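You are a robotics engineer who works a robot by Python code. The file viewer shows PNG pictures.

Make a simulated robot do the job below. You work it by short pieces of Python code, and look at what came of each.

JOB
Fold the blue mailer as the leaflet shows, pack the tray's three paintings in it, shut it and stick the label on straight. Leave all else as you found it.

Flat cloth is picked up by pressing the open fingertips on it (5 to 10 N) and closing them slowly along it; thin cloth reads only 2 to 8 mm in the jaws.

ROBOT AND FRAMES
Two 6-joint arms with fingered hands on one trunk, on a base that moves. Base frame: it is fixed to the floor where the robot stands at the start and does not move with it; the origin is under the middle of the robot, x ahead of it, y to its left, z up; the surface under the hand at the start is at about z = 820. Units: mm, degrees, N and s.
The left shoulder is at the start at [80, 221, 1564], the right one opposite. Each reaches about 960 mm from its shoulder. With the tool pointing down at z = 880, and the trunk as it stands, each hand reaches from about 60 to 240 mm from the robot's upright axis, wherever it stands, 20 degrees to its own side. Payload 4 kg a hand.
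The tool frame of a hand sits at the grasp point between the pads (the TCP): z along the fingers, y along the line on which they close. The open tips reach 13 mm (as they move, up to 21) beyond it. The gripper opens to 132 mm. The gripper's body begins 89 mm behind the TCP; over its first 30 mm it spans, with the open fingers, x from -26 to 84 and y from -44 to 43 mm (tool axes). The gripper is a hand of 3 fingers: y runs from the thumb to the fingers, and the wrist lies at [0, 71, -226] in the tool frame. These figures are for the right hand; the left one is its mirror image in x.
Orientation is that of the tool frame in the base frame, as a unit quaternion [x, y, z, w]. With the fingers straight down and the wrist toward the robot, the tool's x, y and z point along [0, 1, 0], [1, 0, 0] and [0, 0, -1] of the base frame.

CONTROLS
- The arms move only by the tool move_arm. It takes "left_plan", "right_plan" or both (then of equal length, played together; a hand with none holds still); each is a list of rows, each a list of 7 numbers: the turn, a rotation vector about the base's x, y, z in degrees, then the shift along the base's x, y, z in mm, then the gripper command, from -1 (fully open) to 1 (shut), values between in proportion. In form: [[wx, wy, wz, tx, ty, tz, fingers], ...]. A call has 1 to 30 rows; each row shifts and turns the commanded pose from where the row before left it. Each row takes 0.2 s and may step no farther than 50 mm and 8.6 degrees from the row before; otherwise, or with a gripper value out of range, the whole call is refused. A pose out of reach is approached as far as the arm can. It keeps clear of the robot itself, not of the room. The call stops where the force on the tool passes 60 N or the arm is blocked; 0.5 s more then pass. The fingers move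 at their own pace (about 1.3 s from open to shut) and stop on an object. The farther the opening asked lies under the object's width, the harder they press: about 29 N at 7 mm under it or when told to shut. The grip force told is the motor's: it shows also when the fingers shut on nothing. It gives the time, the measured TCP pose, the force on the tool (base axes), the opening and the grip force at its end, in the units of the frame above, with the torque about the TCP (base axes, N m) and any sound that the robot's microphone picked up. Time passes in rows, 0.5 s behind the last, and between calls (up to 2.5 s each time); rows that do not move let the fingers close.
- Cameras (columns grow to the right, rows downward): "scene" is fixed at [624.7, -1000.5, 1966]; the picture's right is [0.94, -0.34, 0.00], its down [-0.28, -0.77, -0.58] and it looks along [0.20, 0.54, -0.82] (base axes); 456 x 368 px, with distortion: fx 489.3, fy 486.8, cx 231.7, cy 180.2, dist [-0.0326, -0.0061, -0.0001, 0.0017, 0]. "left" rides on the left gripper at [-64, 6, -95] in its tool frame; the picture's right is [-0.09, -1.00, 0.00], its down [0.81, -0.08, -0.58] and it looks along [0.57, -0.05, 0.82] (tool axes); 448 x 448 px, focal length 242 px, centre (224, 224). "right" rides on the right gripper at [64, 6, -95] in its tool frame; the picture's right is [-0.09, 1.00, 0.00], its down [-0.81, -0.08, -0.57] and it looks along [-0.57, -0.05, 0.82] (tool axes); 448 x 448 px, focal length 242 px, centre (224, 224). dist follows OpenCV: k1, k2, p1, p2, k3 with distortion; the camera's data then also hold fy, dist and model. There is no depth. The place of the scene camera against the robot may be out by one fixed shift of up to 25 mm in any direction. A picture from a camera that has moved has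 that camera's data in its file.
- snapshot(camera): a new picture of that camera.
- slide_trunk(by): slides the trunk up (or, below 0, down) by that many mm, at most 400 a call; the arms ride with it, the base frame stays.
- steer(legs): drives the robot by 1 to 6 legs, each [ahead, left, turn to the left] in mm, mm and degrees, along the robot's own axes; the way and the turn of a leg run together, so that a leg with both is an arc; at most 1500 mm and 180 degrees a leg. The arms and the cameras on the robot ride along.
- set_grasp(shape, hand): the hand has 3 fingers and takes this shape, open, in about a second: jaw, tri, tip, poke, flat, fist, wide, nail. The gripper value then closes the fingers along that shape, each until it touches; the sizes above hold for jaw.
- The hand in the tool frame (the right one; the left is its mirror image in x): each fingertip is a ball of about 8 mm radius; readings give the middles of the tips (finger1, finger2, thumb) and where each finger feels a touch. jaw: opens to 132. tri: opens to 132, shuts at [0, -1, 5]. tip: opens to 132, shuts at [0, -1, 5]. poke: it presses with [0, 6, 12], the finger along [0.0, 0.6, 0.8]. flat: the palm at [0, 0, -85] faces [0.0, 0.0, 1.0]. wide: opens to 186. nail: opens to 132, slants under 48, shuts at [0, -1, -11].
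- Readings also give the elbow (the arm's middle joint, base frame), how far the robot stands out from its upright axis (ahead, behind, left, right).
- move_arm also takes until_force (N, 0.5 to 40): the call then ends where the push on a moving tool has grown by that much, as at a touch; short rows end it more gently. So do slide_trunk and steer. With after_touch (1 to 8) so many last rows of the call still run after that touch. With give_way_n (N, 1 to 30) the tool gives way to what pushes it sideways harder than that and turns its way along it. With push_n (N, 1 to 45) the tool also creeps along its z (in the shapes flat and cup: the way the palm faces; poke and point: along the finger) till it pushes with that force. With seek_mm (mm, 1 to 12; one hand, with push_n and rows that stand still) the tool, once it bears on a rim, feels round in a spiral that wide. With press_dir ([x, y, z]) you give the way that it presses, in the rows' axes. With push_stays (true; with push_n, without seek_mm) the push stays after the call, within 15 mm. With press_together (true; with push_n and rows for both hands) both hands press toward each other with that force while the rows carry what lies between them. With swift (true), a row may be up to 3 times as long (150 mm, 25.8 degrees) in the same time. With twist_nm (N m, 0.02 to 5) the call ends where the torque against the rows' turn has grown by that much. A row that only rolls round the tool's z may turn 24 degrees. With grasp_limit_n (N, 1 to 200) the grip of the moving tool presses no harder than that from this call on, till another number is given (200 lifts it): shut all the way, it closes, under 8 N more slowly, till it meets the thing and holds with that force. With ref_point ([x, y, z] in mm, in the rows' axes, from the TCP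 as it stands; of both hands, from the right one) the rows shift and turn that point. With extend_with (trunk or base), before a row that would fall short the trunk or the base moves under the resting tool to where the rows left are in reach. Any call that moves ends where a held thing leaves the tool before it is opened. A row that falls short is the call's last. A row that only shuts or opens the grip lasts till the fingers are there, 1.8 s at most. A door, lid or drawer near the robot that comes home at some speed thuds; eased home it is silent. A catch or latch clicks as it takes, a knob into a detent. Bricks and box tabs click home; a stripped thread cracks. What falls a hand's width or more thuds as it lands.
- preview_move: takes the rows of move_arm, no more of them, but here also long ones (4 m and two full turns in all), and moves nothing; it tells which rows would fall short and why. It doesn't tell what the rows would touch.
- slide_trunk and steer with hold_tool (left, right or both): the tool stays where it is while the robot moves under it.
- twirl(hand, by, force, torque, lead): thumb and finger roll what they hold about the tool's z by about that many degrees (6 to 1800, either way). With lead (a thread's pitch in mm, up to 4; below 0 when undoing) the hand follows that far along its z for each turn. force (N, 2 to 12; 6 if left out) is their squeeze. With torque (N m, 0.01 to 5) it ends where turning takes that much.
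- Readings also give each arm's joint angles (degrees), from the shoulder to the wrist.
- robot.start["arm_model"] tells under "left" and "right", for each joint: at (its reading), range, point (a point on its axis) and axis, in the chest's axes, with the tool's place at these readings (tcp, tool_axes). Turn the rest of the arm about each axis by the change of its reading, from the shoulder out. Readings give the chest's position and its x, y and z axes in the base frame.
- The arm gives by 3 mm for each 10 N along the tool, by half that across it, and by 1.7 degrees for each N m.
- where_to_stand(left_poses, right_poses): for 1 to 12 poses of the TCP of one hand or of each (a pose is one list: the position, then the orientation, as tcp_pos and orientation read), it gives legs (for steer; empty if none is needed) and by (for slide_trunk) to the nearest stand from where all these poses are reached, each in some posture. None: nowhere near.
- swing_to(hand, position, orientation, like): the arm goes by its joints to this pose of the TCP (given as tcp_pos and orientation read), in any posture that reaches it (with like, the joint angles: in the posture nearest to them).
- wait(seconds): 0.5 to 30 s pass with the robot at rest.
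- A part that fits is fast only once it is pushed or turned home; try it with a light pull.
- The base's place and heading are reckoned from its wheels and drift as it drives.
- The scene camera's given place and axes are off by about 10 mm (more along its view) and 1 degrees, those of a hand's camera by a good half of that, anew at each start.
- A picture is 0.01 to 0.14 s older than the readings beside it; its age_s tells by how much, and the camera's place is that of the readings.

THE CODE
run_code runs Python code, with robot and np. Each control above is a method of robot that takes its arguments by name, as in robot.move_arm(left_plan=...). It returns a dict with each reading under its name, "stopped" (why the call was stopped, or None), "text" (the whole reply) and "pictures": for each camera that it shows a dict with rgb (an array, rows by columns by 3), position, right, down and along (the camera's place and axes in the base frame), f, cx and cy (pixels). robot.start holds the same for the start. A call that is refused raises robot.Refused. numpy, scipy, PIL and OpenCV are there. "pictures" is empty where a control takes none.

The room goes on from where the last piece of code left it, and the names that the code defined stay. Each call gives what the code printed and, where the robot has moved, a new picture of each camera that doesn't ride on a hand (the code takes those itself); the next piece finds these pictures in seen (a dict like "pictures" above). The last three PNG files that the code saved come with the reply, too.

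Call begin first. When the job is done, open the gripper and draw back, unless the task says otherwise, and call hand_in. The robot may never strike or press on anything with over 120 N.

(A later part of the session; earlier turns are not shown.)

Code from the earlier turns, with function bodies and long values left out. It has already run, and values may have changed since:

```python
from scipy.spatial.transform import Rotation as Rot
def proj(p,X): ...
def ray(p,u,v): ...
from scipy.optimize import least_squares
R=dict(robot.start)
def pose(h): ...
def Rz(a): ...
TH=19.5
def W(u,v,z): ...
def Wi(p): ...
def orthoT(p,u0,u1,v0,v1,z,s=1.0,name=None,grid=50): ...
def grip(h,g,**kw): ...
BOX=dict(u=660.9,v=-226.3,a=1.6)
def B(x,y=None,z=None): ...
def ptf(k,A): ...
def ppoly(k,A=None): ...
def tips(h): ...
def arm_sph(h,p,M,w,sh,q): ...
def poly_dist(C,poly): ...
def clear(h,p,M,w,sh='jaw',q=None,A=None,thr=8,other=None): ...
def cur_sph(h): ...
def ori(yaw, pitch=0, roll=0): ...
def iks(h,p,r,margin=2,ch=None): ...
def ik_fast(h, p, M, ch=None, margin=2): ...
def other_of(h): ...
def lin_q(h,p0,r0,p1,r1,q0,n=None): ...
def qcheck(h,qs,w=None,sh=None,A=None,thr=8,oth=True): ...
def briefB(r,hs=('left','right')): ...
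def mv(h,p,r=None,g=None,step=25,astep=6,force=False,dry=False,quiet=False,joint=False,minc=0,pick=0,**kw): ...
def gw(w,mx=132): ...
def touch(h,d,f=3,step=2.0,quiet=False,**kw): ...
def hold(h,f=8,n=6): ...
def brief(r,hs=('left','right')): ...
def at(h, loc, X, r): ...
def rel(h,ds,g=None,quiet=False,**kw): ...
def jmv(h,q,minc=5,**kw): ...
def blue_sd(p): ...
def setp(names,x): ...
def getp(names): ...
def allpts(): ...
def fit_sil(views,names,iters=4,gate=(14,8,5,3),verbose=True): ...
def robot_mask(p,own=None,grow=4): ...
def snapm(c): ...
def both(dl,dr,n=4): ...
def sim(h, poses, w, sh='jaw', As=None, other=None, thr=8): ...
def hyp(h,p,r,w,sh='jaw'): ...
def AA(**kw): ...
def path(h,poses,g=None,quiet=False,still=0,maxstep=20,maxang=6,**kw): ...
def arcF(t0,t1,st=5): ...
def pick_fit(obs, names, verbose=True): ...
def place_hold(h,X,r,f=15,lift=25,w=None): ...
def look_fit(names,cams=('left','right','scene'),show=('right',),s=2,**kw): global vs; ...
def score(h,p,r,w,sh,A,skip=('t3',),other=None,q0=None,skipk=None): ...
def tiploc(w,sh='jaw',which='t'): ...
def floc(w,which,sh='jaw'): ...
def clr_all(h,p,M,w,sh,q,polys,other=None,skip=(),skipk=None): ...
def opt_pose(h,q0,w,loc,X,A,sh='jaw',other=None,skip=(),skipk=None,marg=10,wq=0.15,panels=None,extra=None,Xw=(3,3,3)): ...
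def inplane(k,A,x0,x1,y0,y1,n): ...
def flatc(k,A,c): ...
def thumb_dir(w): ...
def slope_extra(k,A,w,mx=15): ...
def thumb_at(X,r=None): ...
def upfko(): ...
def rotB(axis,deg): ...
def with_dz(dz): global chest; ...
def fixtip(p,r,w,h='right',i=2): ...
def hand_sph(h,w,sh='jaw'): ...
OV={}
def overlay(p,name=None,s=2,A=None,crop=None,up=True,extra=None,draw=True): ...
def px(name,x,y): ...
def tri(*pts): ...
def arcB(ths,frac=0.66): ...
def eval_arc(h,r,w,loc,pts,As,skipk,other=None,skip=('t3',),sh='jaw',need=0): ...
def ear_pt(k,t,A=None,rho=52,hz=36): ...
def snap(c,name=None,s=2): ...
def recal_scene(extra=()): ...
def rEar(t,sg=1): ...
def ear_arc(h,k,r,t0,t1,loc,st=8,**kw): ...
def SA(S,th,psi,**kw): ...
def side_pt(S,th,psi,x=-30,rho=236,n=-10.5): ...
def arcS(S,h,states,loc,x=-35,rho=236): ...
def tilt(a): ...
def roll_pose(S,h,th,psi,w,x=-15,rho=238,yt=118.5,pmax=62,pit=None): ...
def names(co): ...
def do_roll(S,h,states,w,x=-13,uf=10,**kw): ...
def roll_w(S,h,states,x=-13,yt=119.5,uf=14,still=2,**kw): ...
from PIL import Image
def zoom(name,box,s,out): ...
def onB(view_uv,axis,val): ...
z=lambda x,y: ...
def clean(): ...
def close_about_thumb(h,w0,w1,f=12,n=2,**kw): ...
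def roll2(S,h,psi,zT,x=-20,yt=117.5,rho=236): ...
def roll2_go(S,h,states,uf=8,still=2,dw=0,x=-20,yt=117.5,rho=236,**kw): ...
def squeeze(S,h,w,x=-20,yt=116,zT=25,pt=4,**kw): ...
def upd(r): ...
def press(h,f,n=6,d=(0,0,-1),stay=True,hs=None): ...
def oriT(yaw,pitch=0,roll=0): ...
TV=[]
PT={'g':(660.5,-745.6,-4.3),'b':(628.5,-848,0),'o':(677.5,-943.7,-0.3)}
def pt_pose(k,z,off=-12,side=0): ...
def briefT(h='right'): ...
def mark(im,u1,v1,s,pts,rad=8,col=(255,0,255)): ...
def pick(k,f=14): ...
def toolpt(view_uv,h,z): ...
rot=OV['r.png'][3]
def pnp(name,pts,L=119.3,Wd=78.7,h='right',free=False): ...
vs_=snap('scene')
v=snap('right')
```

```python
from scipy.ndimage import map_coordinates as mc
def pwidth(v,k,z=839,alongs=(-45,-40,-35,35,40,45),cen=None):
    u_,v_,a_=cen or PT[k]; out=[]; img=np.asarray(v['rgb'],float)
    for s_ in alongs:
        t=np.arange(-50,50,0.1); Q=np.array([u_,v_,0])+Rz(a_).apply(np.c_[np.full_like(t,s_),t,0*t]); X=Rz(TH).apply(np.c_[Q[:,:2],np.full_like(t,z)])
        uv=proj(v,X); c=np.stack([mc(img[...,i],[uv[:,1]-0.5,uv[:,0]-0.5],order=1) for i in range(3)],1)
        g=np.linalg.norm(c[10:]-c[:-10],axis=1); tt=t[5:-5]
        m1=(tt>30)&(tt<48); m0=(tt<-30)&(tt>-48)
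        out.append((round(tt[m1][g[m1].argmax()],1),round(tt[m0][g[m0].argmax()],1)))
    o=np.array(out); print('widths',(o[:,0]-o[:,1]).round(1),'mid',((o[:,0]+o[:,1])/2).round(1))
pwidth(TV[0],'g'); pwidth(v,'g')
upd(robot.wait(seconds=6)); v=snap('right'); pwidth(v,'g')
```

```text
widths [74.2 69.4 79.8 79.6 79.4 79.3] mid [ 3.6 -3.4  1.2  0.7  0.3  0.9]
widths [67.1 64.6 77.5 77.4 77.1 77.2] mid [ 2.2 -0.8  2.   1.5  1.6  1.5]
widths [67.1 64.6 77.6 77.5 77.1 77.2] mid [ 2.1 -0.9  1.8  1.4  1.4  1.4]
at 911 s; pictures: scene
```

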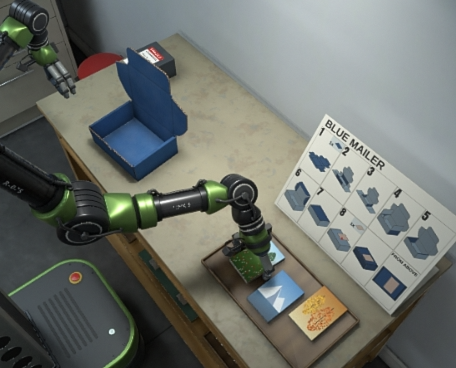

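```python
rel('right',[[0,0,5]]*4+[[0,0,0]]*2,quiet=True); briefT()
v=snap('right'); pwidth(v,'g',alongs=(-35,35,40,45,50))
Image.fromarray(mark(orthoT(v,570,750,-850,-670,839,5.0,None,50),750,-670,5.0,Wi(tips('right')))).save('o.png'); overlay(v,'r.png',2,draw=False)
```

```text
right tcpT [ 647.9 -741.4  859.5] tips [[640.8, -689.3, 854.2], [663.3, -690.2, 855.0], [643.6, -794.7, 855.6]] F [0.6, -0.4, 0.2] w 87.9 g 0.0 None
widths [78.  77.7 77.5 77.6 77.4] mid [2.6 2.1 2.1 2.  2. ]
at 913 s; pictures: scene, o.png, r.png
```

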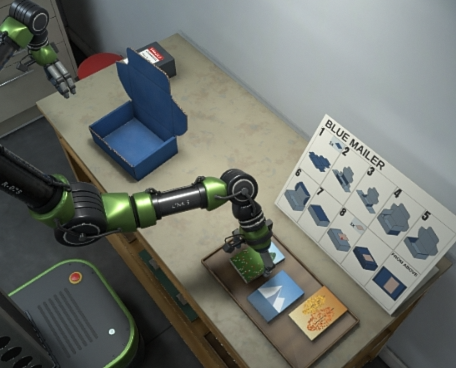

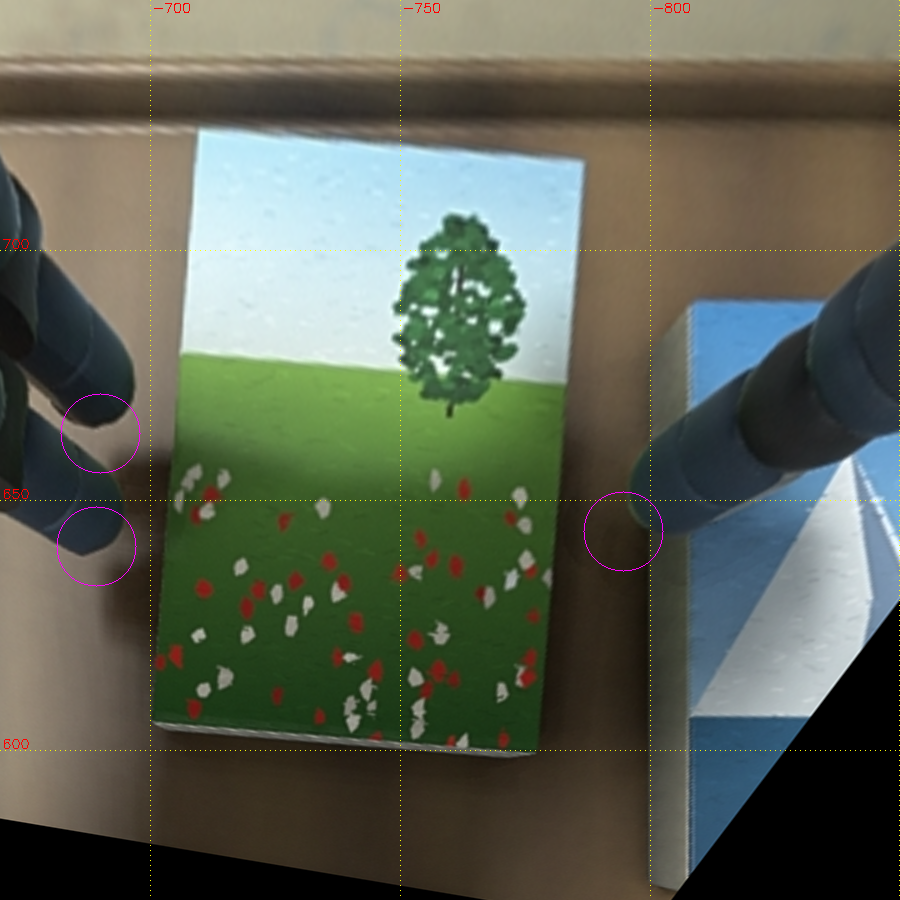

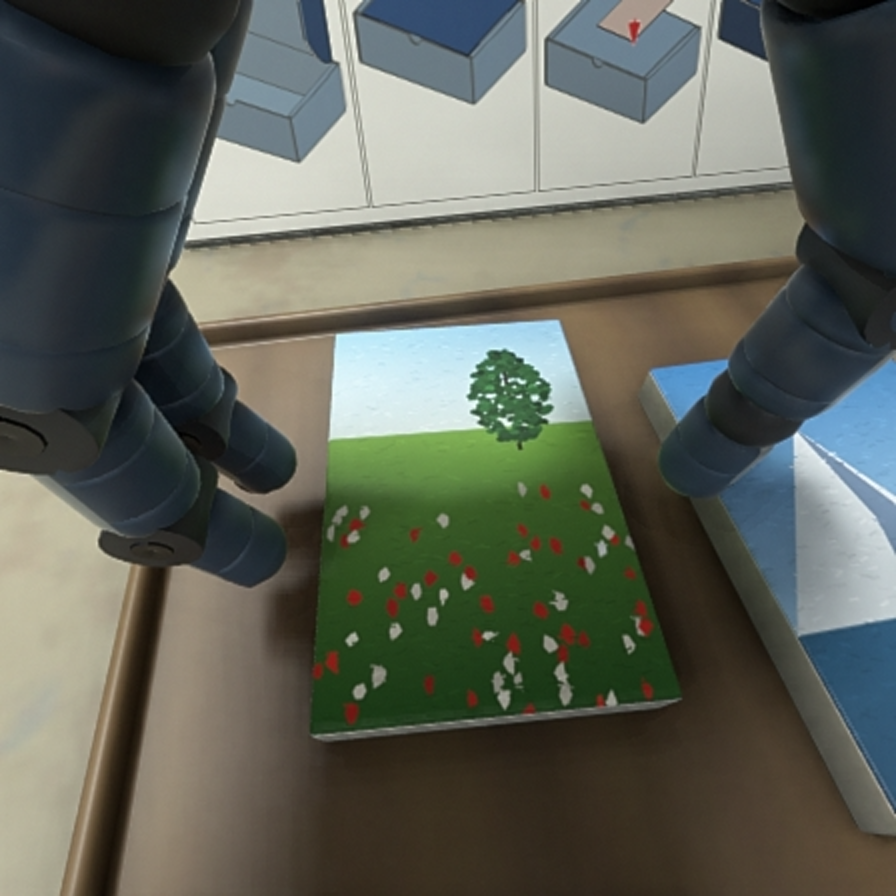

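```python
def pick(k,ask,f=2.5):
    clean(); rr=touch('right',[0,0,-27],2.0,1.0,quiet=True); briefT()
    zt=tips('right')[:,2].min()
    if zt>840: print('stopped high'); return False
    rel('right',[[0,0,0.4]]*2,quiet=True,grasp_limit_n=f)
    rr=rel('right',[[0,0,0]]*10,g=gw(ask),grasp_limit_n=f,quiet=True); briefT(); print(rr.get('right_touch'))
    return True
def lift():
    rr=rel('right',[[0,0,3]]*4+[[0,0,6]]*2+[[0,0,0]]*3,quiet=True); briefT(); print(rr.get('right_mean force'),rr.get('right_touch'))
rel('right',[[0,0.5,0]]*2,quiet=True)
if pick('g',70): 
    v=snap('right'); pwidth(v,'g',alongs=(-35,35,40,45,50)); lift()
v=snap('right'); overlay(v,'r.png',2,draw=False)
```

```text
right tcpT [ 647.9 -738.1  839.6] tips [[640.8, -686.0, 834.4], [663.3, -686.9, 835.2], [643.6, -791.4, 835.6]] F [0.7, -0.9, 0.7] w 88.2 g 0.1 stopped in row 23 (right hand): the force on the tool changed by as much as was asked; the commanded pose now lies on the row's line, as far along as the tool got
right tcpT [ 648.9 -740.   840.8] tips [[640.0, -693.5, 835.5], [664.4, -695.1, 835.7], [644.9, -786.3, 836.7]] F [-1.3, 0.2, -0.1] w 75.7 g 2.1 None
[[12.2, 39.3, 5.3], [-10.7, 38.0, 5.6], [0.3, -38.8, 3.4]]
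widths [77.4 77.3 77.3 77.2 77.4] mid [4.1 3.6 3.6 3.6 3.6]
right tcpT [ 647.7 -739.6  864.8] tips [[638.7, -693.2, 859.5], [663.2, -694.7, 859.7], [643.6, -786.0, 860.7]] F [-0.2, 0.3, -0.8] w 75.6 g 2.7 None
[0.0, -0.13, -0.34] [[11.4, 38.9, 5.5], [-11.5, 39.0, 4.8], [0.3, -39.3, 3.7]]
at 924 s; pictures: scene, r.png
```

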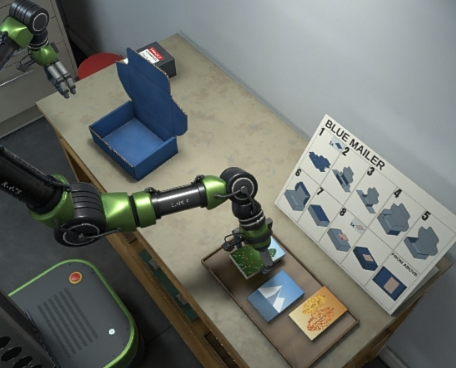

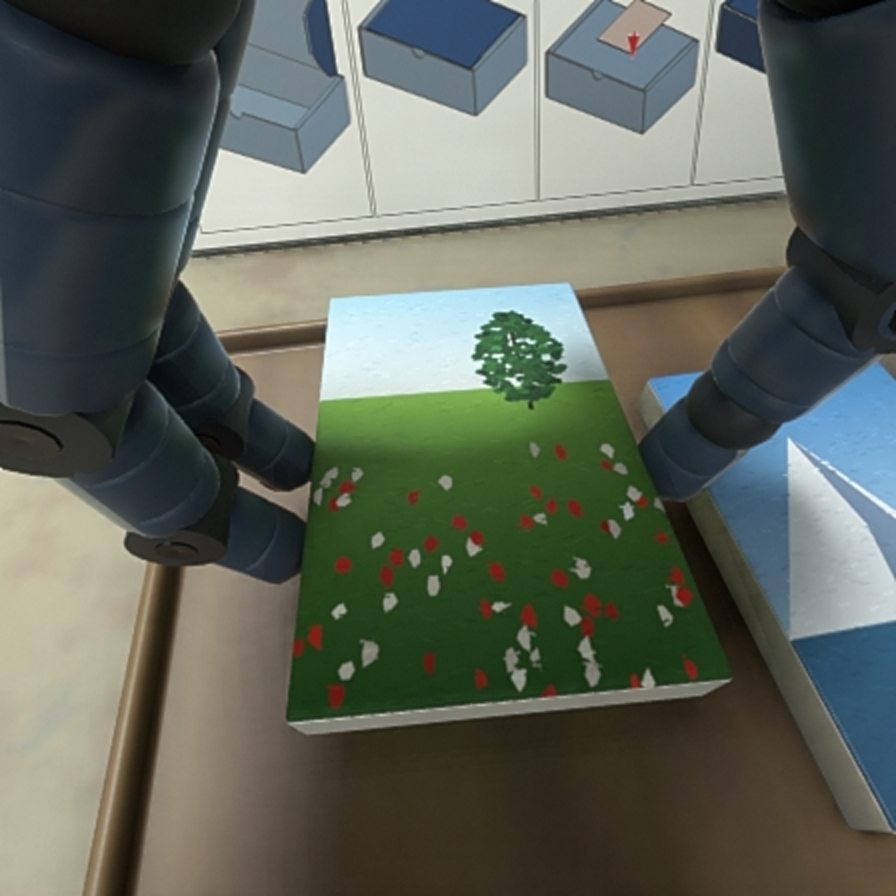

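```python
def pnp(name,pts,L=119.3,Wd=78.7,h='right'):
    p,r=pose(h); obs=[px(name,*q) for q in pts]; M_=np.array([[-L/2,Wd/2,0],[-L/2,-Wd/2,0],[L/2,-Wd/2,0],[L/2,Wd/2,0]])
    def f(x):
        X=Rot.from_rotvec(x[3:6]).apply(M_)+x[:3]; return np.concatenate([proj(o[0],p+r.apply(X[i]))-o[1] for i,o in enumerate(obs)])
    s_=least_squares(f,[-13,0,2,0,0,0]); print('centre',s_.x[:3].round(1),'rot',np.degrees(s_.x[3:]).round(1),'res',s_.fun.round(1)); return s_.x
pnp('r.png',[(330,298),(570,283),(731,678),(287,721)],Wd=77.3)
v0=v; upd(robot.wait(seconds=4)); v=snap('right'); overlay(v,'r.png',2,draw=False); briefT()
```

```text
centre [-14.9  -2.4   2.5] rot [-0.1  2.7  0.2] res [-0.4  0.1  0.2  0.   0.   0.1  0.1 -0.2]
right tcpT [ 647.9 -739.2  864.9] tips [[639.0, -692.7, 859.6], [663.4, -694.3, 859.8], [643.9, -785.5, 860.8]] F [0.4, -0.6, 0.3] w 75.6 g 2.9 None
at 928 s; pictures: scene, r.png
```

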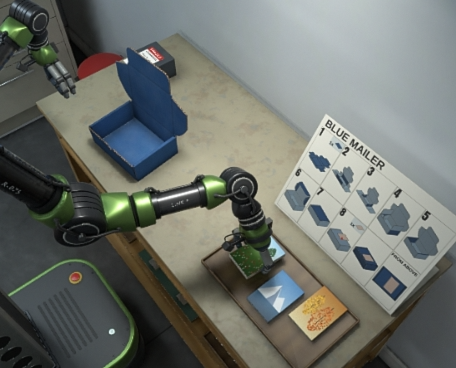

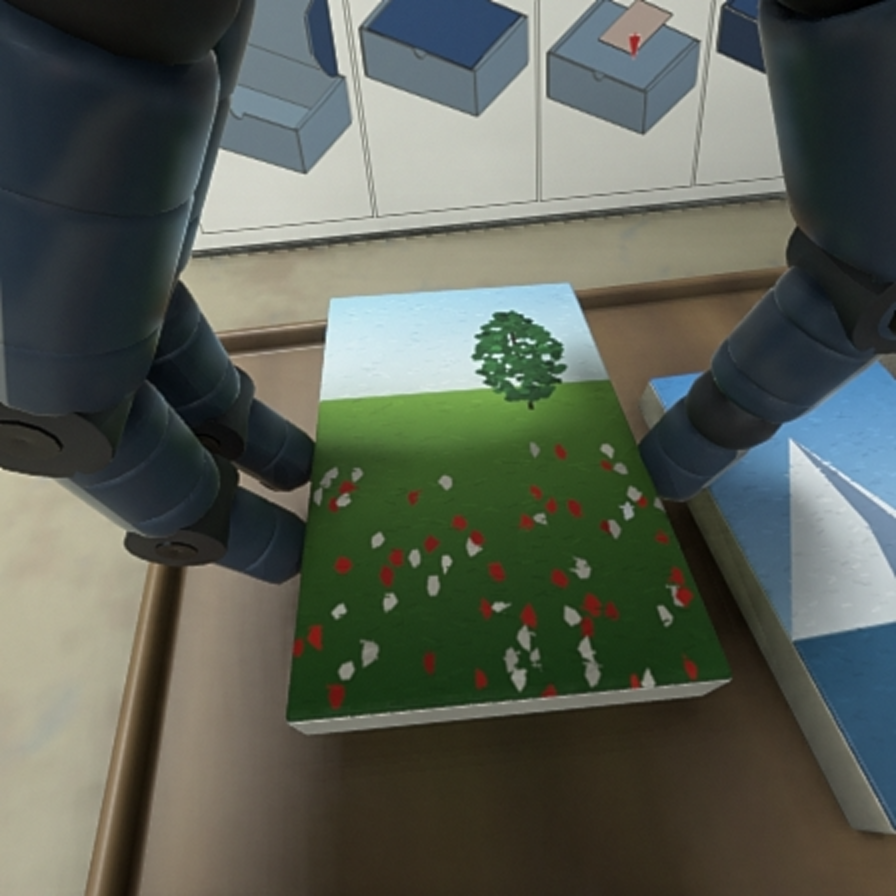

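```python
for dz in (0,40):
  with_dz(dz); print('dz',dz)
  for pt in (0,10):
    sim('right',[(W(640,-600,935),oriT(90,0)),(B(-14,-200,115),ori(90,pt)),(B(-12,0,115),ori(90,pt)),(B(-12,0,60),ori(90,pt/2)),(B(-12,2,17),ori(90,0))],76,other=cur_sph('left'),thr=12)
with_dz(0); print(R['chest position'])
```

```text
dz 0
0 [ -28. -384.  115.] [  2   7  93 -40 -96 -99] {}
1 [ -14. -200.  115.] [ -22   10   90  -40 -108  -84] {}
2 UNREACHABLE
3 [-12.   0.  60.] [ -43   27   56  -33 -107  -56] {'other': (36, 'whouse', 'f1')}
4 [-12.   2.  17.] [-43  30  43 -31 -99 -51] {'base': (0.7, 'f3'), 'lid': (10.3, 'cam'), 'table': (3.7, 'f3'), 'other': (24, 'whouse', 'f2')}
0 [ -28. -384.  115.] [  2   7  93 -40 -96 -99] {}
1 [ -14. -200.  115.] [ -17    9   93  -31 -105  -87] {}
2 [-12.   0. 115.] [ -39   21   76  -27 -112  -64] {}
3 [-12.   0.  60.] [ -41   24   61  -29 -105  -58] {}
4 [-12.   2.  17.] [-43  30  43 -31 -99 -51] {'base': (0.7, 'f3'), 'lid': (10.3, 'cam'), 'table': (3.7, 'f3'), 'other': (24, 'whouse', 'f2')}
dz 40
0 [ -28. -384.  115.] [  2   7  87 -40 -91 -95] {}
1 [ -14. -200.  115.] [ -22   10   83  -39 -103  -80] {}
2 [-12.   0. 115.] [ -43   26   60  -33 -109  -58] {}
3 [-12.   0.  60.] [-43  30  44 -32 -99 -52] {'other': (36, 'whouse', 'f1')}
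4 UNREACHABLE
0 [ -28. -384.  115.] [  2   7  87 -40 -91 -95] {}
1 [ -14. -200.  115.] [ -17    9   87  -30 -100  -83] {}
2 [-12.   0. 115.] [ -39   22   69  -26 -106  -61] {}
3 [-12.   0.  60.] [-41  26  51 -28 -98 -54] {}
4 UNREACHABLE
[223.0, -226.0, 1501.5]
at 928 s; pictures: none, as the robot has not moved
```

```python
mv('left',B(-70,275,150),ori(-90,50),minc=8,quiet=True); grip('left',-1)
def carry(xb=-12,yb=2):
    p,r=pose('right')
    rr=path('right',[(np.r_[p[:2],900],r),(np.r_[p[:2],935]+W(-5,25,0),r)],maxstep=10,quiet=True)
    if rr['stopped']: brief(rr,['right']); return rr
    rr=path('right',[(W(640,-600,935),oriT(90,0)),(B(xb-3,-200,115),ori(90,10)),(B(xb,yb,115),ori(90,10))],maxstep=15,maxang=3,still=2)
    return rr
carry()
look_fit(None,show=('left','right'))
```

```text
R tcp=[-12.2, 2.5, 114.2] F=[0.1, 0.7, -0.1] w=75.6 g=2.4 tips=[[-25.0, 48.3, 116.8], [-0.5, 48.7, 117.4], [-12.3, -42.6, 102.0]] q=[-40, 21, 76, -27, -112, -64] touch=[[-24.1, 41.4, 117.1], [-1.8, 41.6, 116.3], [-12.3, -35.4, 104.0]]
  t=941.2 stopped=
at 941 s; pictures: scene, l.png, r.png
```

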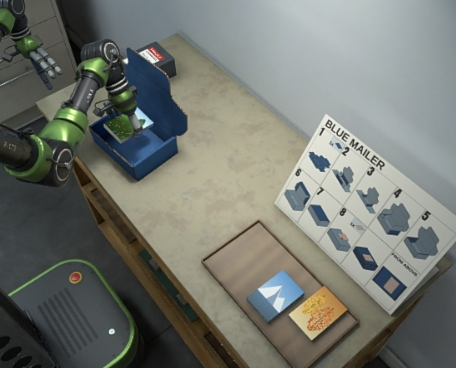

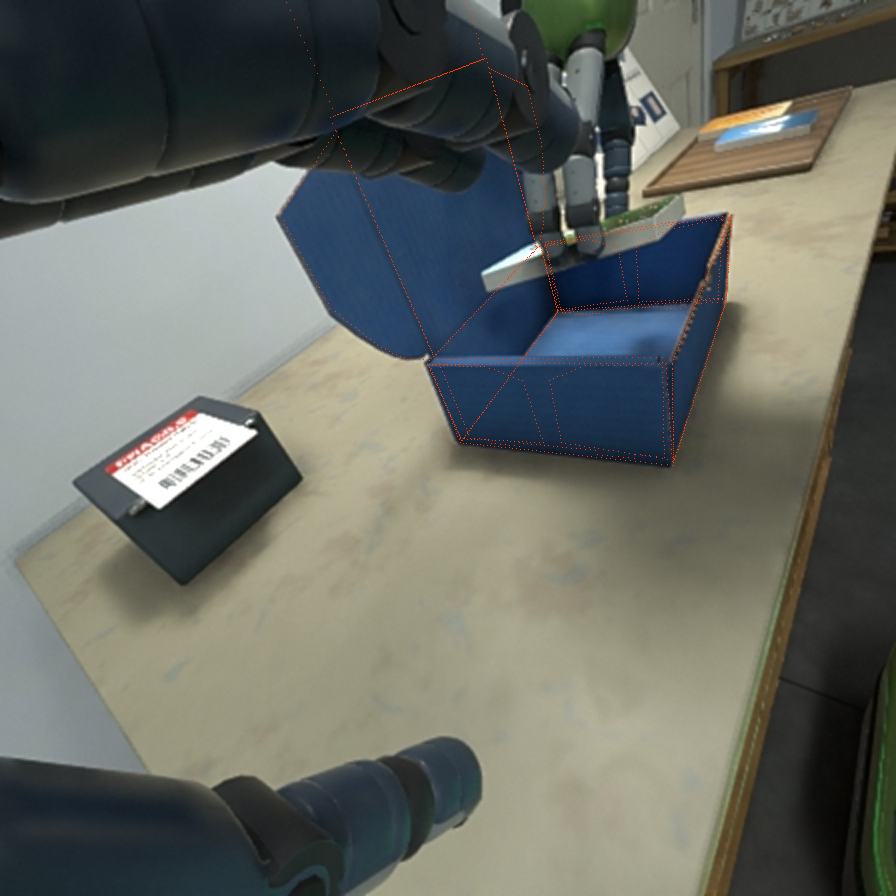

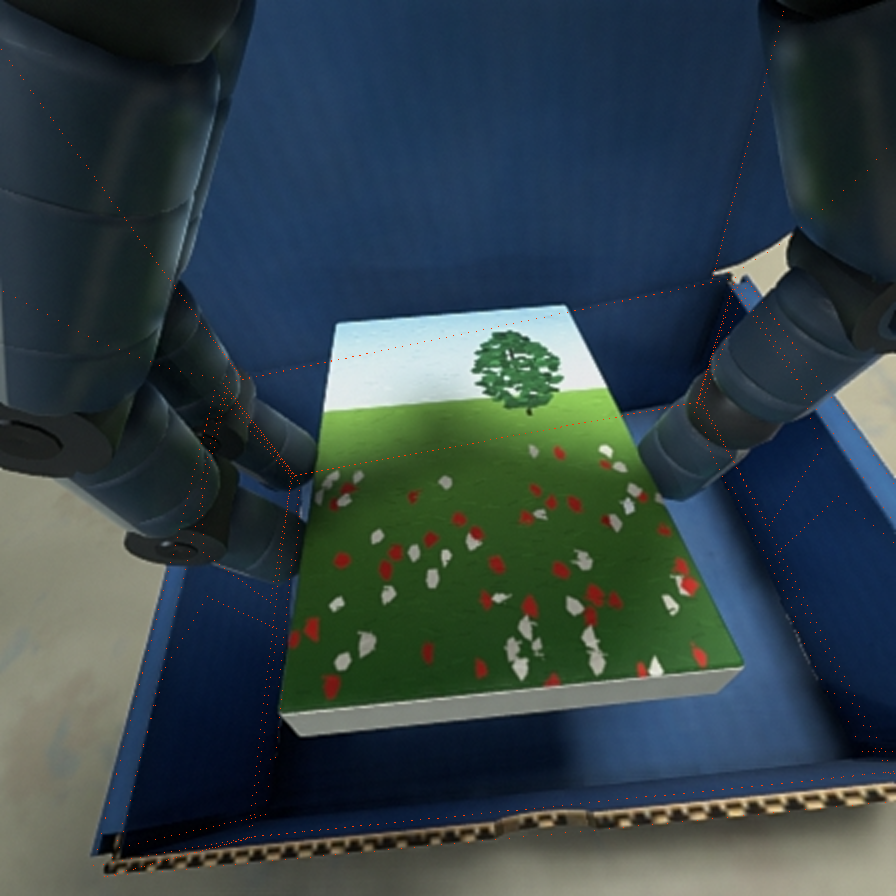

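```python
pnp('r.png',[(337,323),(566,306),(743,664),(280,713)],Wd=77.3)
def lower(zf,xb=-12,yb=2):
    # zf: height of the surface it will lie on (box frame)
    clean(); rr=path('right',[(B(xb,yb,max(60,zf+45)),ori(90,3)),(B(xb,yb,zf+32),ori(90,0))],maxstep=8,maxang=2,until_force=2.5)
    if rr['stopped']: return rr
    rr=touch('right',[0,0,-20],2.0,1.0); return rr
lower(2.5)
look_fit(None,show=('left','right'))
```

```text
centre [-14.2  -2.5   4.2] rot [0.7 9.6 0.2] res [ 0.  -0.2  0.5  0.3 -0.2 -0.4 -0.1  0.4]
R tcp=[-12.6, 0.3, 35.0] F=[-0.4, 0.3, -0.2] w=75.6 g=2.2 tips=[[-25.4, 45.9, 30.0], [-0.9, 46.4, 30.2], [-12.7, -46.2, 30.6]] q=[-43, 28, 50, -32, -102, -54] touch=[[-24.7, 39.3, 30.1], [-1.8, 39.2, 30.1], [-12.2, -38.7, 31.3]]
  t=944.9 stopped= 
R tcp=[-12.4, 1.2, 18.1] F=[-0.5, -0.2, -0.8] w=74.8 g=2.1 tips=[[-25.2, 46.8, 13.1], [-0.7, 47.3, 13.3], [-12.5, -45.3, 13.7]] q=[-43, 30, 44, -31, -99, -51] touch=[[-24.0, 40.1, 13.7], [-2.0, 40.5, 13.2], [-11.9, -38.1, 13.6]]
  t=949.2 stopped=stopped in row 19 (right hand): the force on the tool changed by as much as was asked; the
at 949 s; pictures: scene, l.png, r.png
```

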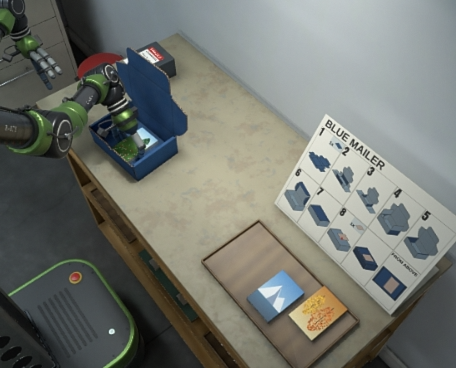

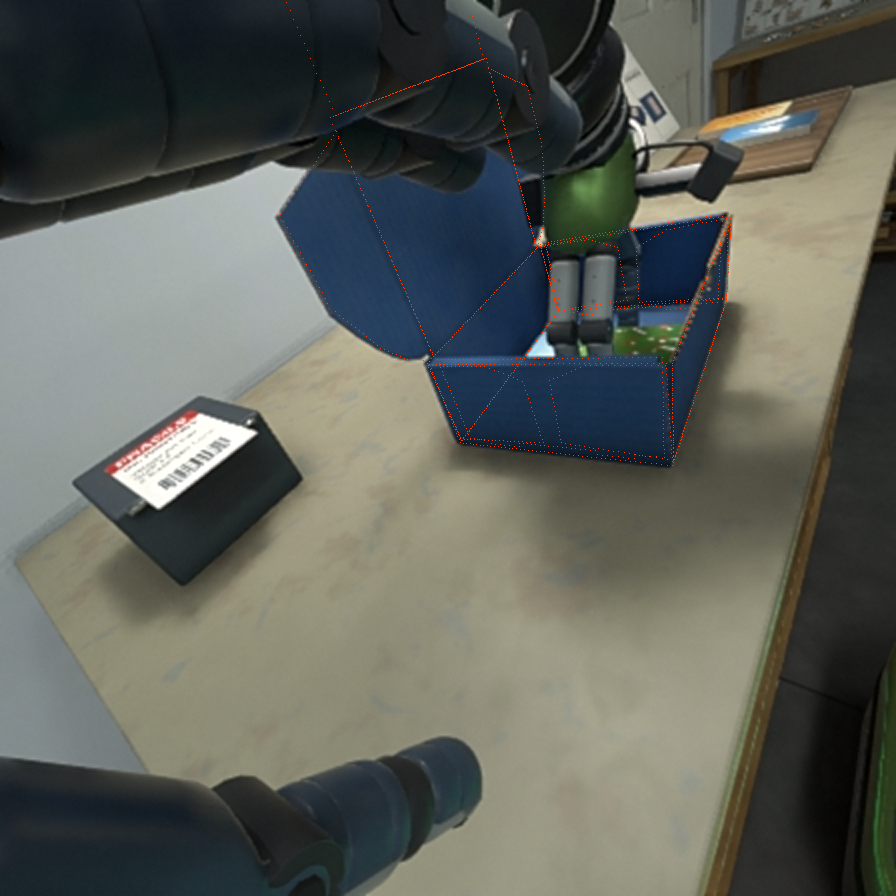

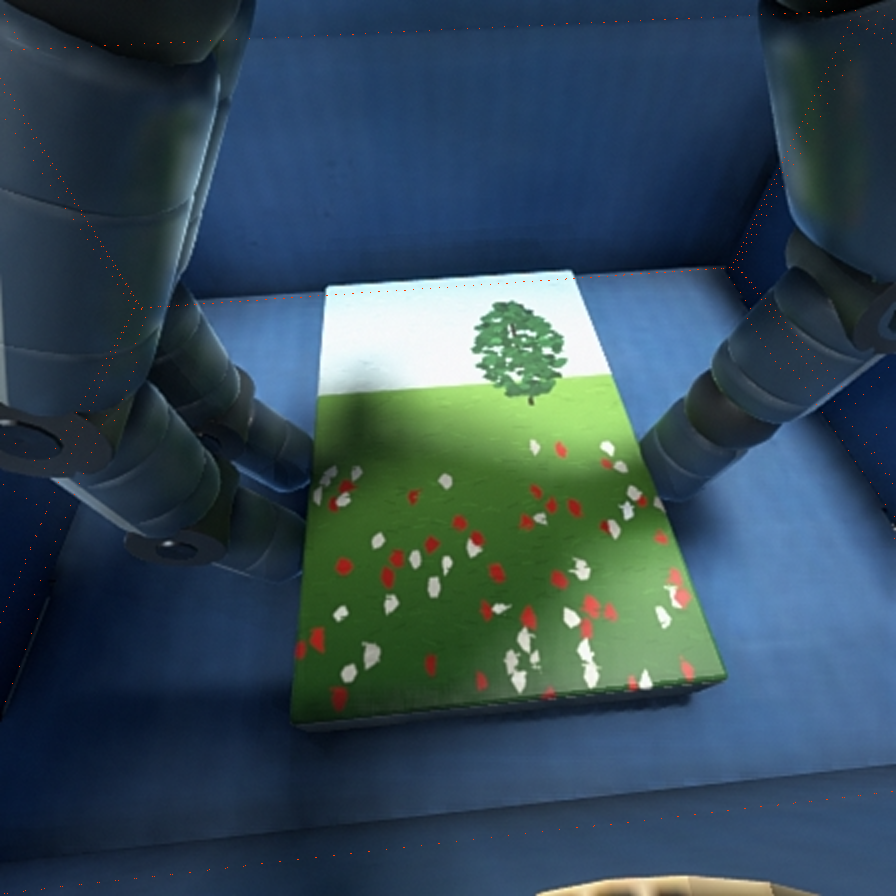

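```python
def leave(xb=-12,yb=2):
    clean(); rel('right',[[0,0,0]]*5,g=gw(94),quiet=True)
    rr=path('right',[(B(xb,yb,60),ori(90,3)),(B(xb,yb,110),ori(90,10))],maxstep=12,maxang=3,until_force=3)
    v=snap('right'); overlay(v,'r0.png',2)
    if rr['stopped']: return rr
    return path('right',[(B(xb-3,-200,115),ori(90,10)),(W(630,-600,935),oriT(90,0))],maxstep=35,quiet=True)
leave()
p_,r_=pt_pose('b',900,off=-28,side=1.5); mv('right',p_,r_,minc=8,quiet=True); grip('right',gw(90))
p_,r_=pt_pose('b',860,off=-28,side=1.5); path('right',[(p_,r_)],maxstep=10,quiet=True,still=2); briefT()
def ocheck(u0,u1,v0,v1):
    global v
    v=snap('right'); overlay(v,'r.png',2,draw=False)
    Image.fromarray(mark(orthoT(v,u0,u1,v0,v1,839,5.0,None,50),u1,v1,5.0,Wi(tips('right')))).save('o.png')
ocheck(540,720,-950,-770); pwidth(v,'b',alongs=(-45,-35,35,45,50))
```

```text
R tcp=[-12.3, 3.1, 110.4] F=[-0.4, -0.2, 0.2] w=93.2 g=0.1 tips=[[-24.8, 57.4, 114.8], [0.2, 56.9, 115.1], [-12.8, -51.8, 96.5]] q=[-39, 22, 75, -27, -111, -64]
  t=955.5 stopped= 
right tcpT [ 601.7 -845.4  858.9] tips [[589.7, -792.1, 854.0], [613.0, -792.6, 854.9], [601.9, -899.1, 855.2]] F [0.3, -1.3, 1.4] w 89.6 g 0.1 None
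widths [79.2 78.5 78.5 78.7 78.6] mid [ 0.  -0.5 -0.5 -0.4 -0.5]
at 964 s; pictures: scene, r0.png, r.png, o.png
```

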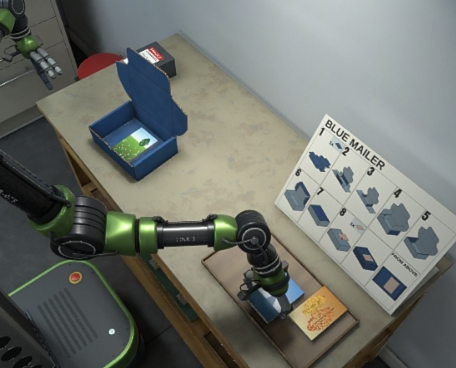

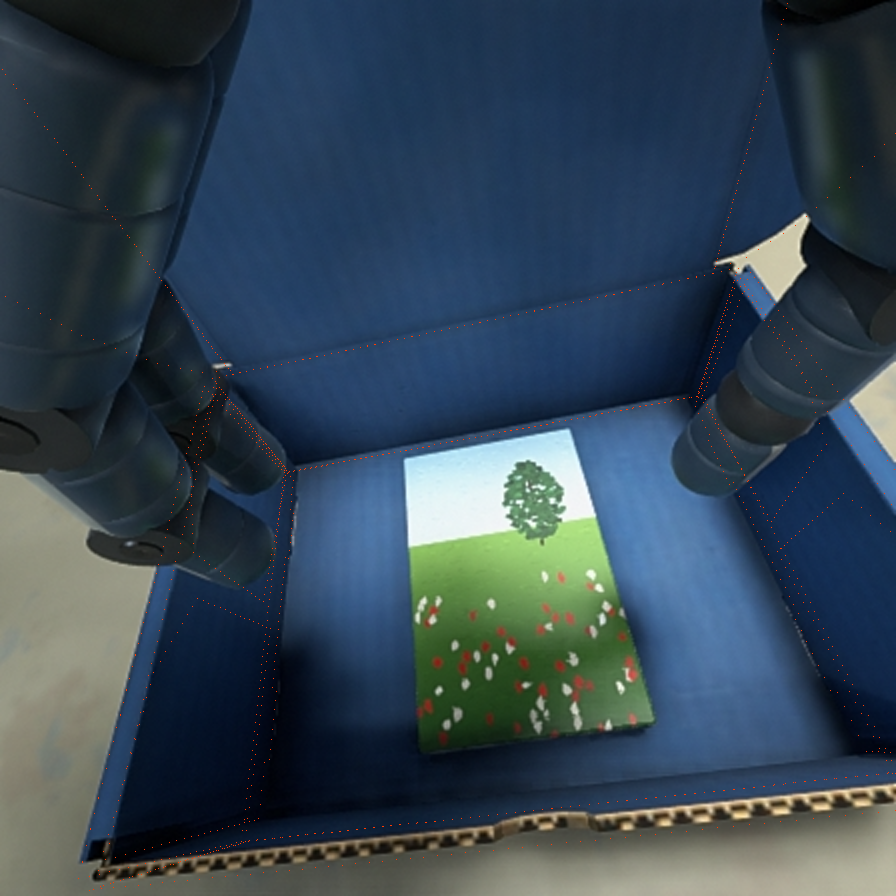

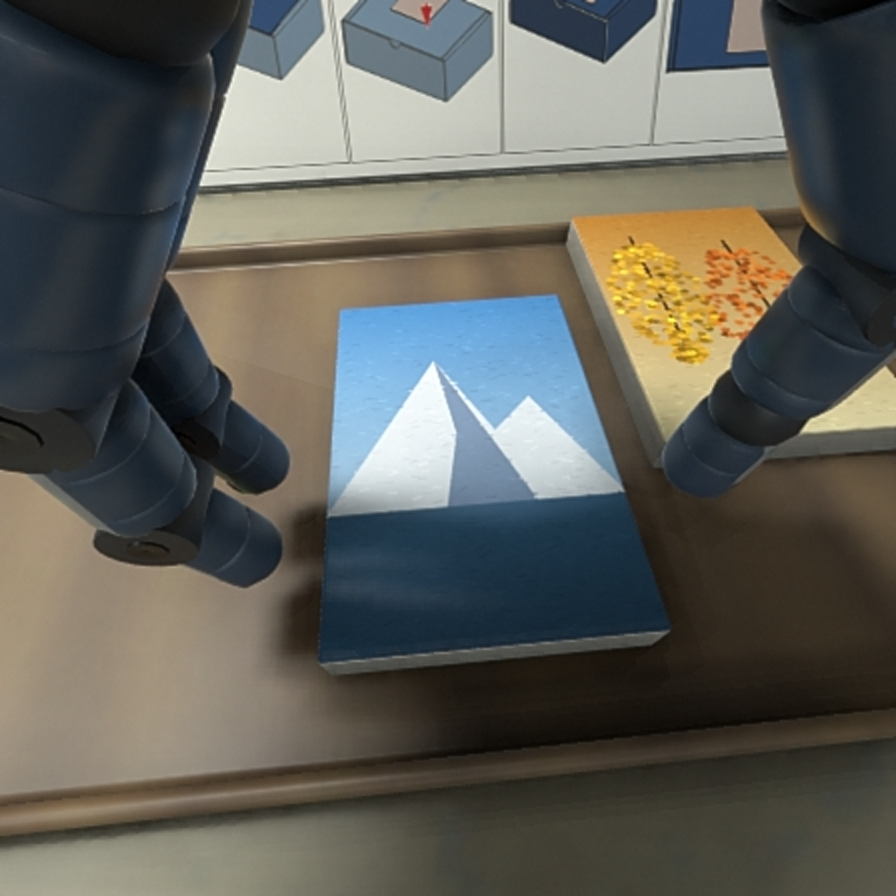

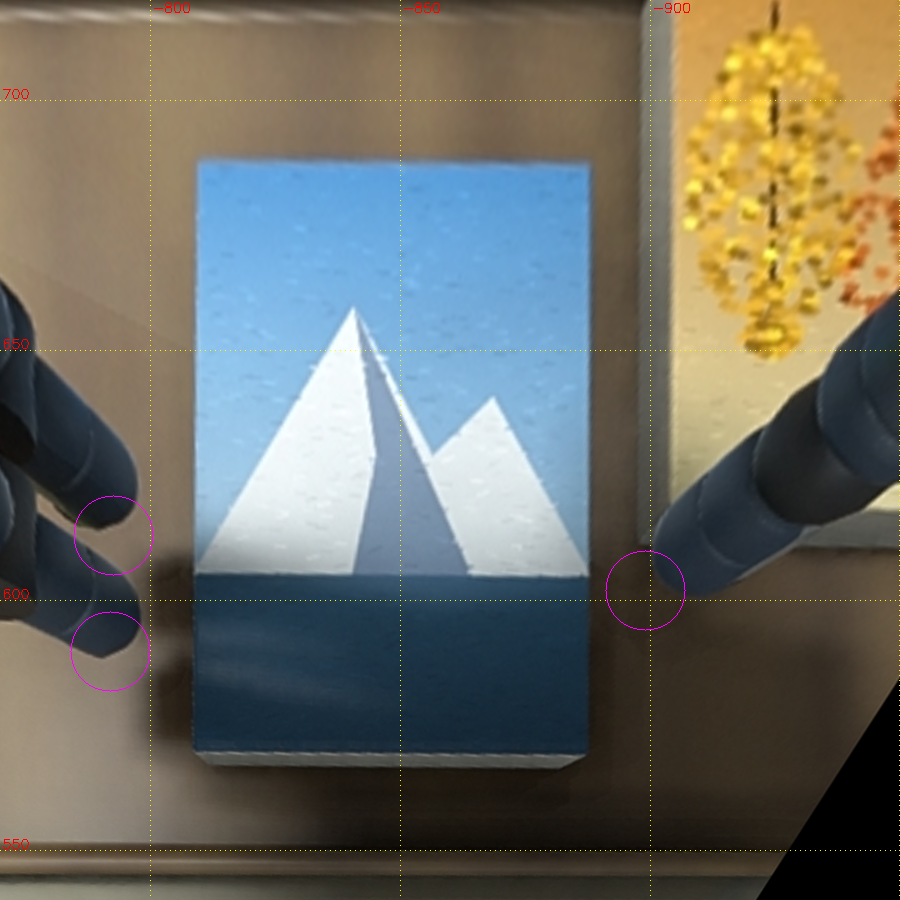

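```python
def relT(h,ds,**kw): return rel(h,[Rz(-BOX['a']).apply(np.asarray(d,float)) for d in ds],**kw)
relT('right',[[0,-1,0]]*2,quiet=True)
if pick('b',72):
    relT('right',[[0,4,0]]*6+[[0,0,0]]*2,quiet=True); briefT()
    rel('right',[[0,0,0]]*5,g=gw(92),quiet=True); rel('right',[[0,0,5]]*4,quiet=True)
    relT('right',[[6,0,0]]*4+[[0,0,0]]*2,quiet=True); briefT()
    ocheck(540,720,-930,-750)
```

```text
right tcpT [ 602.4 -848.2  838.2] tips [[590.4, -794.9, 833.3], [613.7, -795.4, 834.2], [602.6, -901.9, 834.5]] F [-0.2, -0.5, 1.5] w 89.6 g 0.0 stopped in row 24 (right hand): the force on the tool changed by as much as was asked; the commanded pose now lies on the row's line, as far along as the tool got
right tcpT [ 601.8 -848.5  838.5] tips [[590.0, -801.8, 833.6], [614.7, -801.9, 833.6], [602.4, -894.5, 835.0]] F [-0.2, 0.5, -0.3] w 75.0 g 2.5 None
[[12.3, 39.3, 5.1], [-10.2, 41.2, 6.6], [0.4, -38.2, 4.4]]
right tcpT [ 602.3 -824.5  839.8] tips [[590.5, -777.8, 834.9], [615.2, -777.9, 834.9], [602.9, -870.5, 836.2]] F [0.4, -1.1, -0.5] w 74.9 g 2.3 None
right tcpT [ 625.7 -823.1  861.1] tips [[613.5, -768.6, 856.6], [638.5, -769.3, 856.4], [625.9, -878.6, 856.3]] F [0.6, -0.5, -0.7] w 91.2 g 0.1 None
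at 980 s; pictures: scene, r.png, o.png
```

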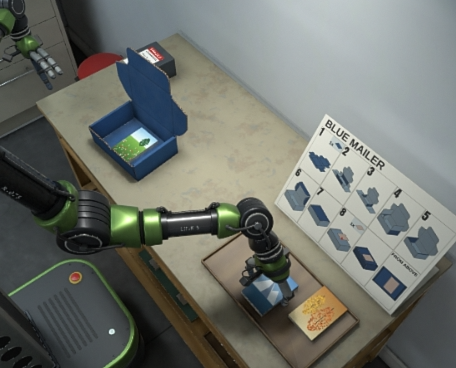

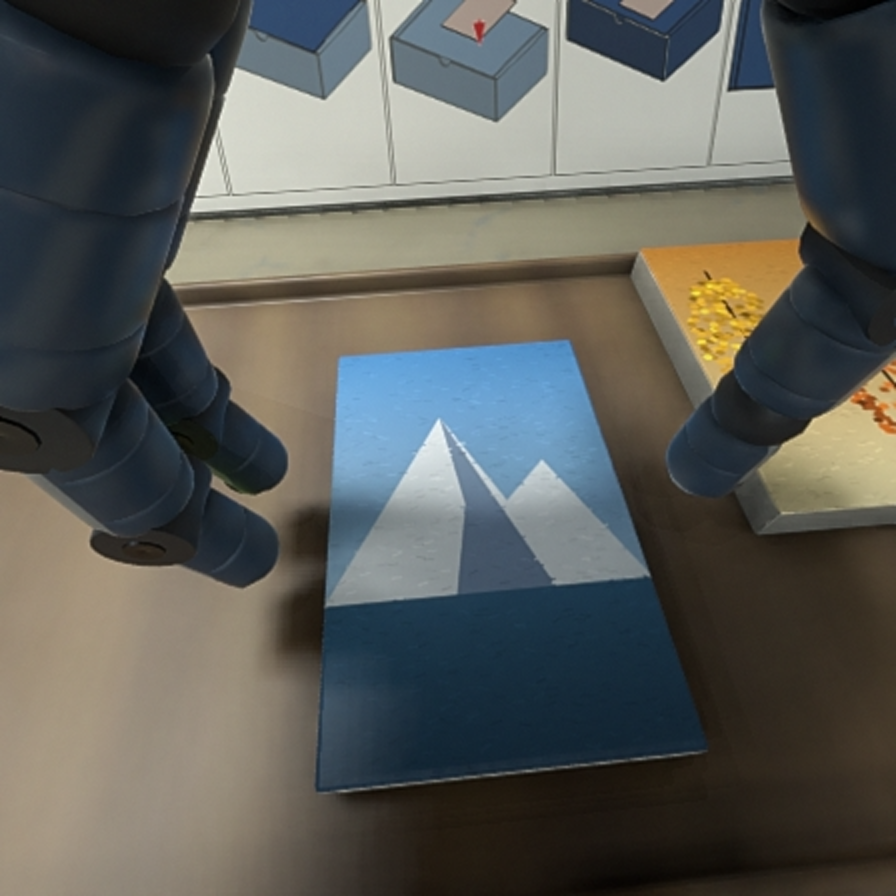

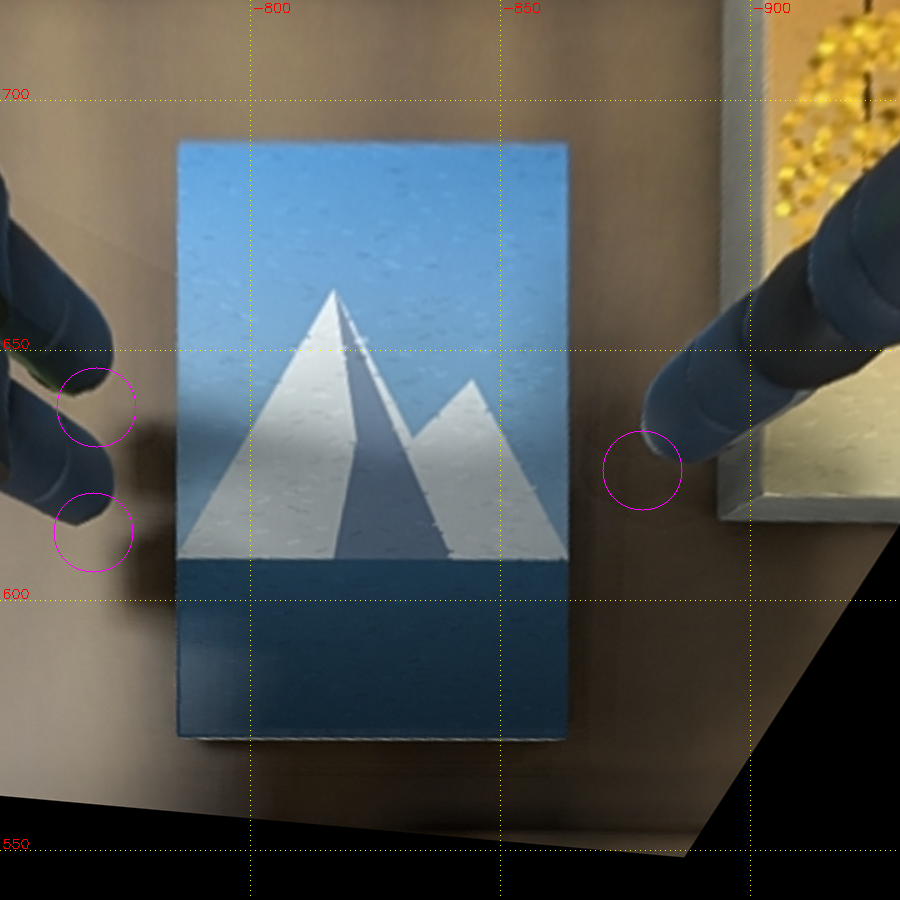

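```python
PT['b']=(632,-824.6,0); pwidth(v,'b',alongs=(-45,-35,35,45,50)); pwidth(TV[1],'b',alongs=(-45,-35,35,45,50),cen=(628.5,-848,0)); pwidth(TV[1],'o',alongs=(-45,-35,35,45,50))
relT('right',[[1,-0.5,0]]*2,quiet=True)
if pick('b',74,f=2.0):
    v=snap('right'); pwidth(v,'b',alongs=(-35,35,40,45,50)); lift()
v=snap('right'); overlay(v,'r.png',2,draw=False)
```

```text
widths [78.4 78.5 78.1 77.9 78. ] mid [0.3 0.2 0.2 0.2 0.2]
widths [79.  80.1 79.6 79.7 78.7] mid [-0.6  0.2 -0.1 -0.2 -0.2]
widths [79.3 79.4 81.2 80.7 81.6] mid [-0.2 -0.2  0.   0.1  0.1]
right tcpT [ 628.3 -824.9  838.8] tips [[616.0, -770.5, 834.3], [641.0, -771.1, 834.1], [628.4, -880.4, 834.0]] F [0.3, 0.3, 0.9] w 91.6 g 0.2 stopped in row 23 (right hand): the force on the tool changed by as much as was asked; the commanded pose now lies on the row's line, as far along as the tool got
right tcpT [ 628.8 -824.3  840. ] tips [[616.8, -777.8, 834.7], [641.1, -778.0, 835.5], [628.5, -871.4, 836.4]] F [0.3, 0.0, 0.5] w 75.6 g 2.0 None
[[11.3, 38.8, 5.2], [-10.4, 39.3, 4.7], [-0.7, -38.6, 4.6]]
widths [77.4 77.2 77.1 77.4 77.3] mid [-2.1 -1.8 -1.9 -1.9 -2.1]
right tcpT [ 630.1 -823.5  862.9] tips [[618.0, -777.0, 857.5], [642.3, -777.2, 858.3], [629.7, -870.5, 859.3]] F [0.4, 0.9, -1.9] w 75.6 g 1.8 None
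[0.05, -0.03, -0.48] [[11.8, 39.5, 5.3], [-11.2, 39.0, 4.4], [0.0, -38.6, 3.9]]
at 991 s; pictures: scene, r.png
```

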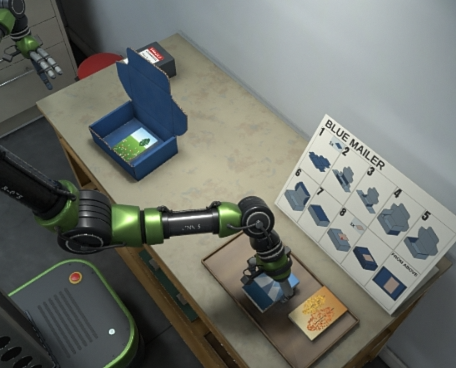

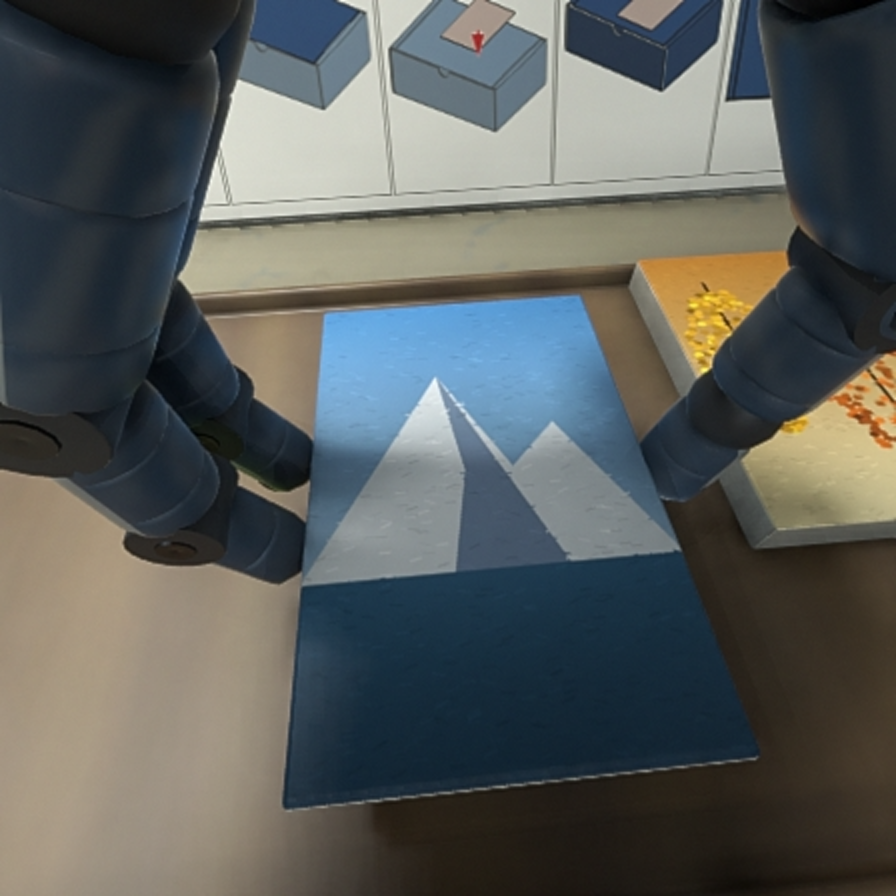

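```python
pnp('r.png',[(325,313),(579,296),(758,757),(285,806)],Wd=77.3)
rr=carry(xb=-6,yb=2)
v=snap('right'); overlay(v,'r0.png',2)
if not rr['stopped'] and 'right_touch' in rr: lower(15.5,xb=-5,yb=2)
look_fit(None,show=('right',))
```

```text
centre [-2.5 -2.6  1.4] rot [0.2 0.1 0. ] res [-0.5 -0.1 -0.6  0.1  0.3  0.7  0.3 -0.6]
R tcp=[-6.3, -1.5, 115.5] F=[-0.3, -0.2, -0.8] w=75.6 g=2.1 tips=[[-18.5, 45.2, 118.2], [5.8, 45.0, 118.8], [-6.4, -47.2, 104.0]] q=[-39, 22, 75, -27, -111, -64] touch=[[-18.4, 37.4, 117.7], [4.9, 37.9, 117.0], [-6.6, -39.8, 104.9]]
  t=1002.7 stopped= 
R tcp=[-7.1, 3.9, 46.4] F=[0.2, 0.1, -0.7] w=75.6 g=2.1 tips=[[-19.5, 50.3, 40.5], [4.8, 50.3, 41.2], [-7.2, -43.2, 43.4]] q=[-43, 29, 50, -32, -104, -55] touch=[[-18.6, 42.5, 41.4], [4.1, 42.3, 41.6], [-7.3, -35.4, 42.2]]
  t=1006.0 stopped= 
R tcp=[-5.6, 3.1, 29.8] F=[0.4, 0.5, -0.3] w=75.0 g=1.6 tips=[[-17.8, 49.4, 23.9], [6.5, 49.4, 24.6], [-5.7, -44.0, 26.8]] q=[-43, 31, 44, -32, -100, -52] touch=[[-17.4, 42.3, 24.7], [5.8, 42.0, 25.0], [-5.3, -35.5, 26.0]]
  t=1010.4 stopped=stopped in row 20 (right hand): the force on the tool changed by as much as was asked; the
at 1010 s; pictures: scene, r0.png, r.png
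```

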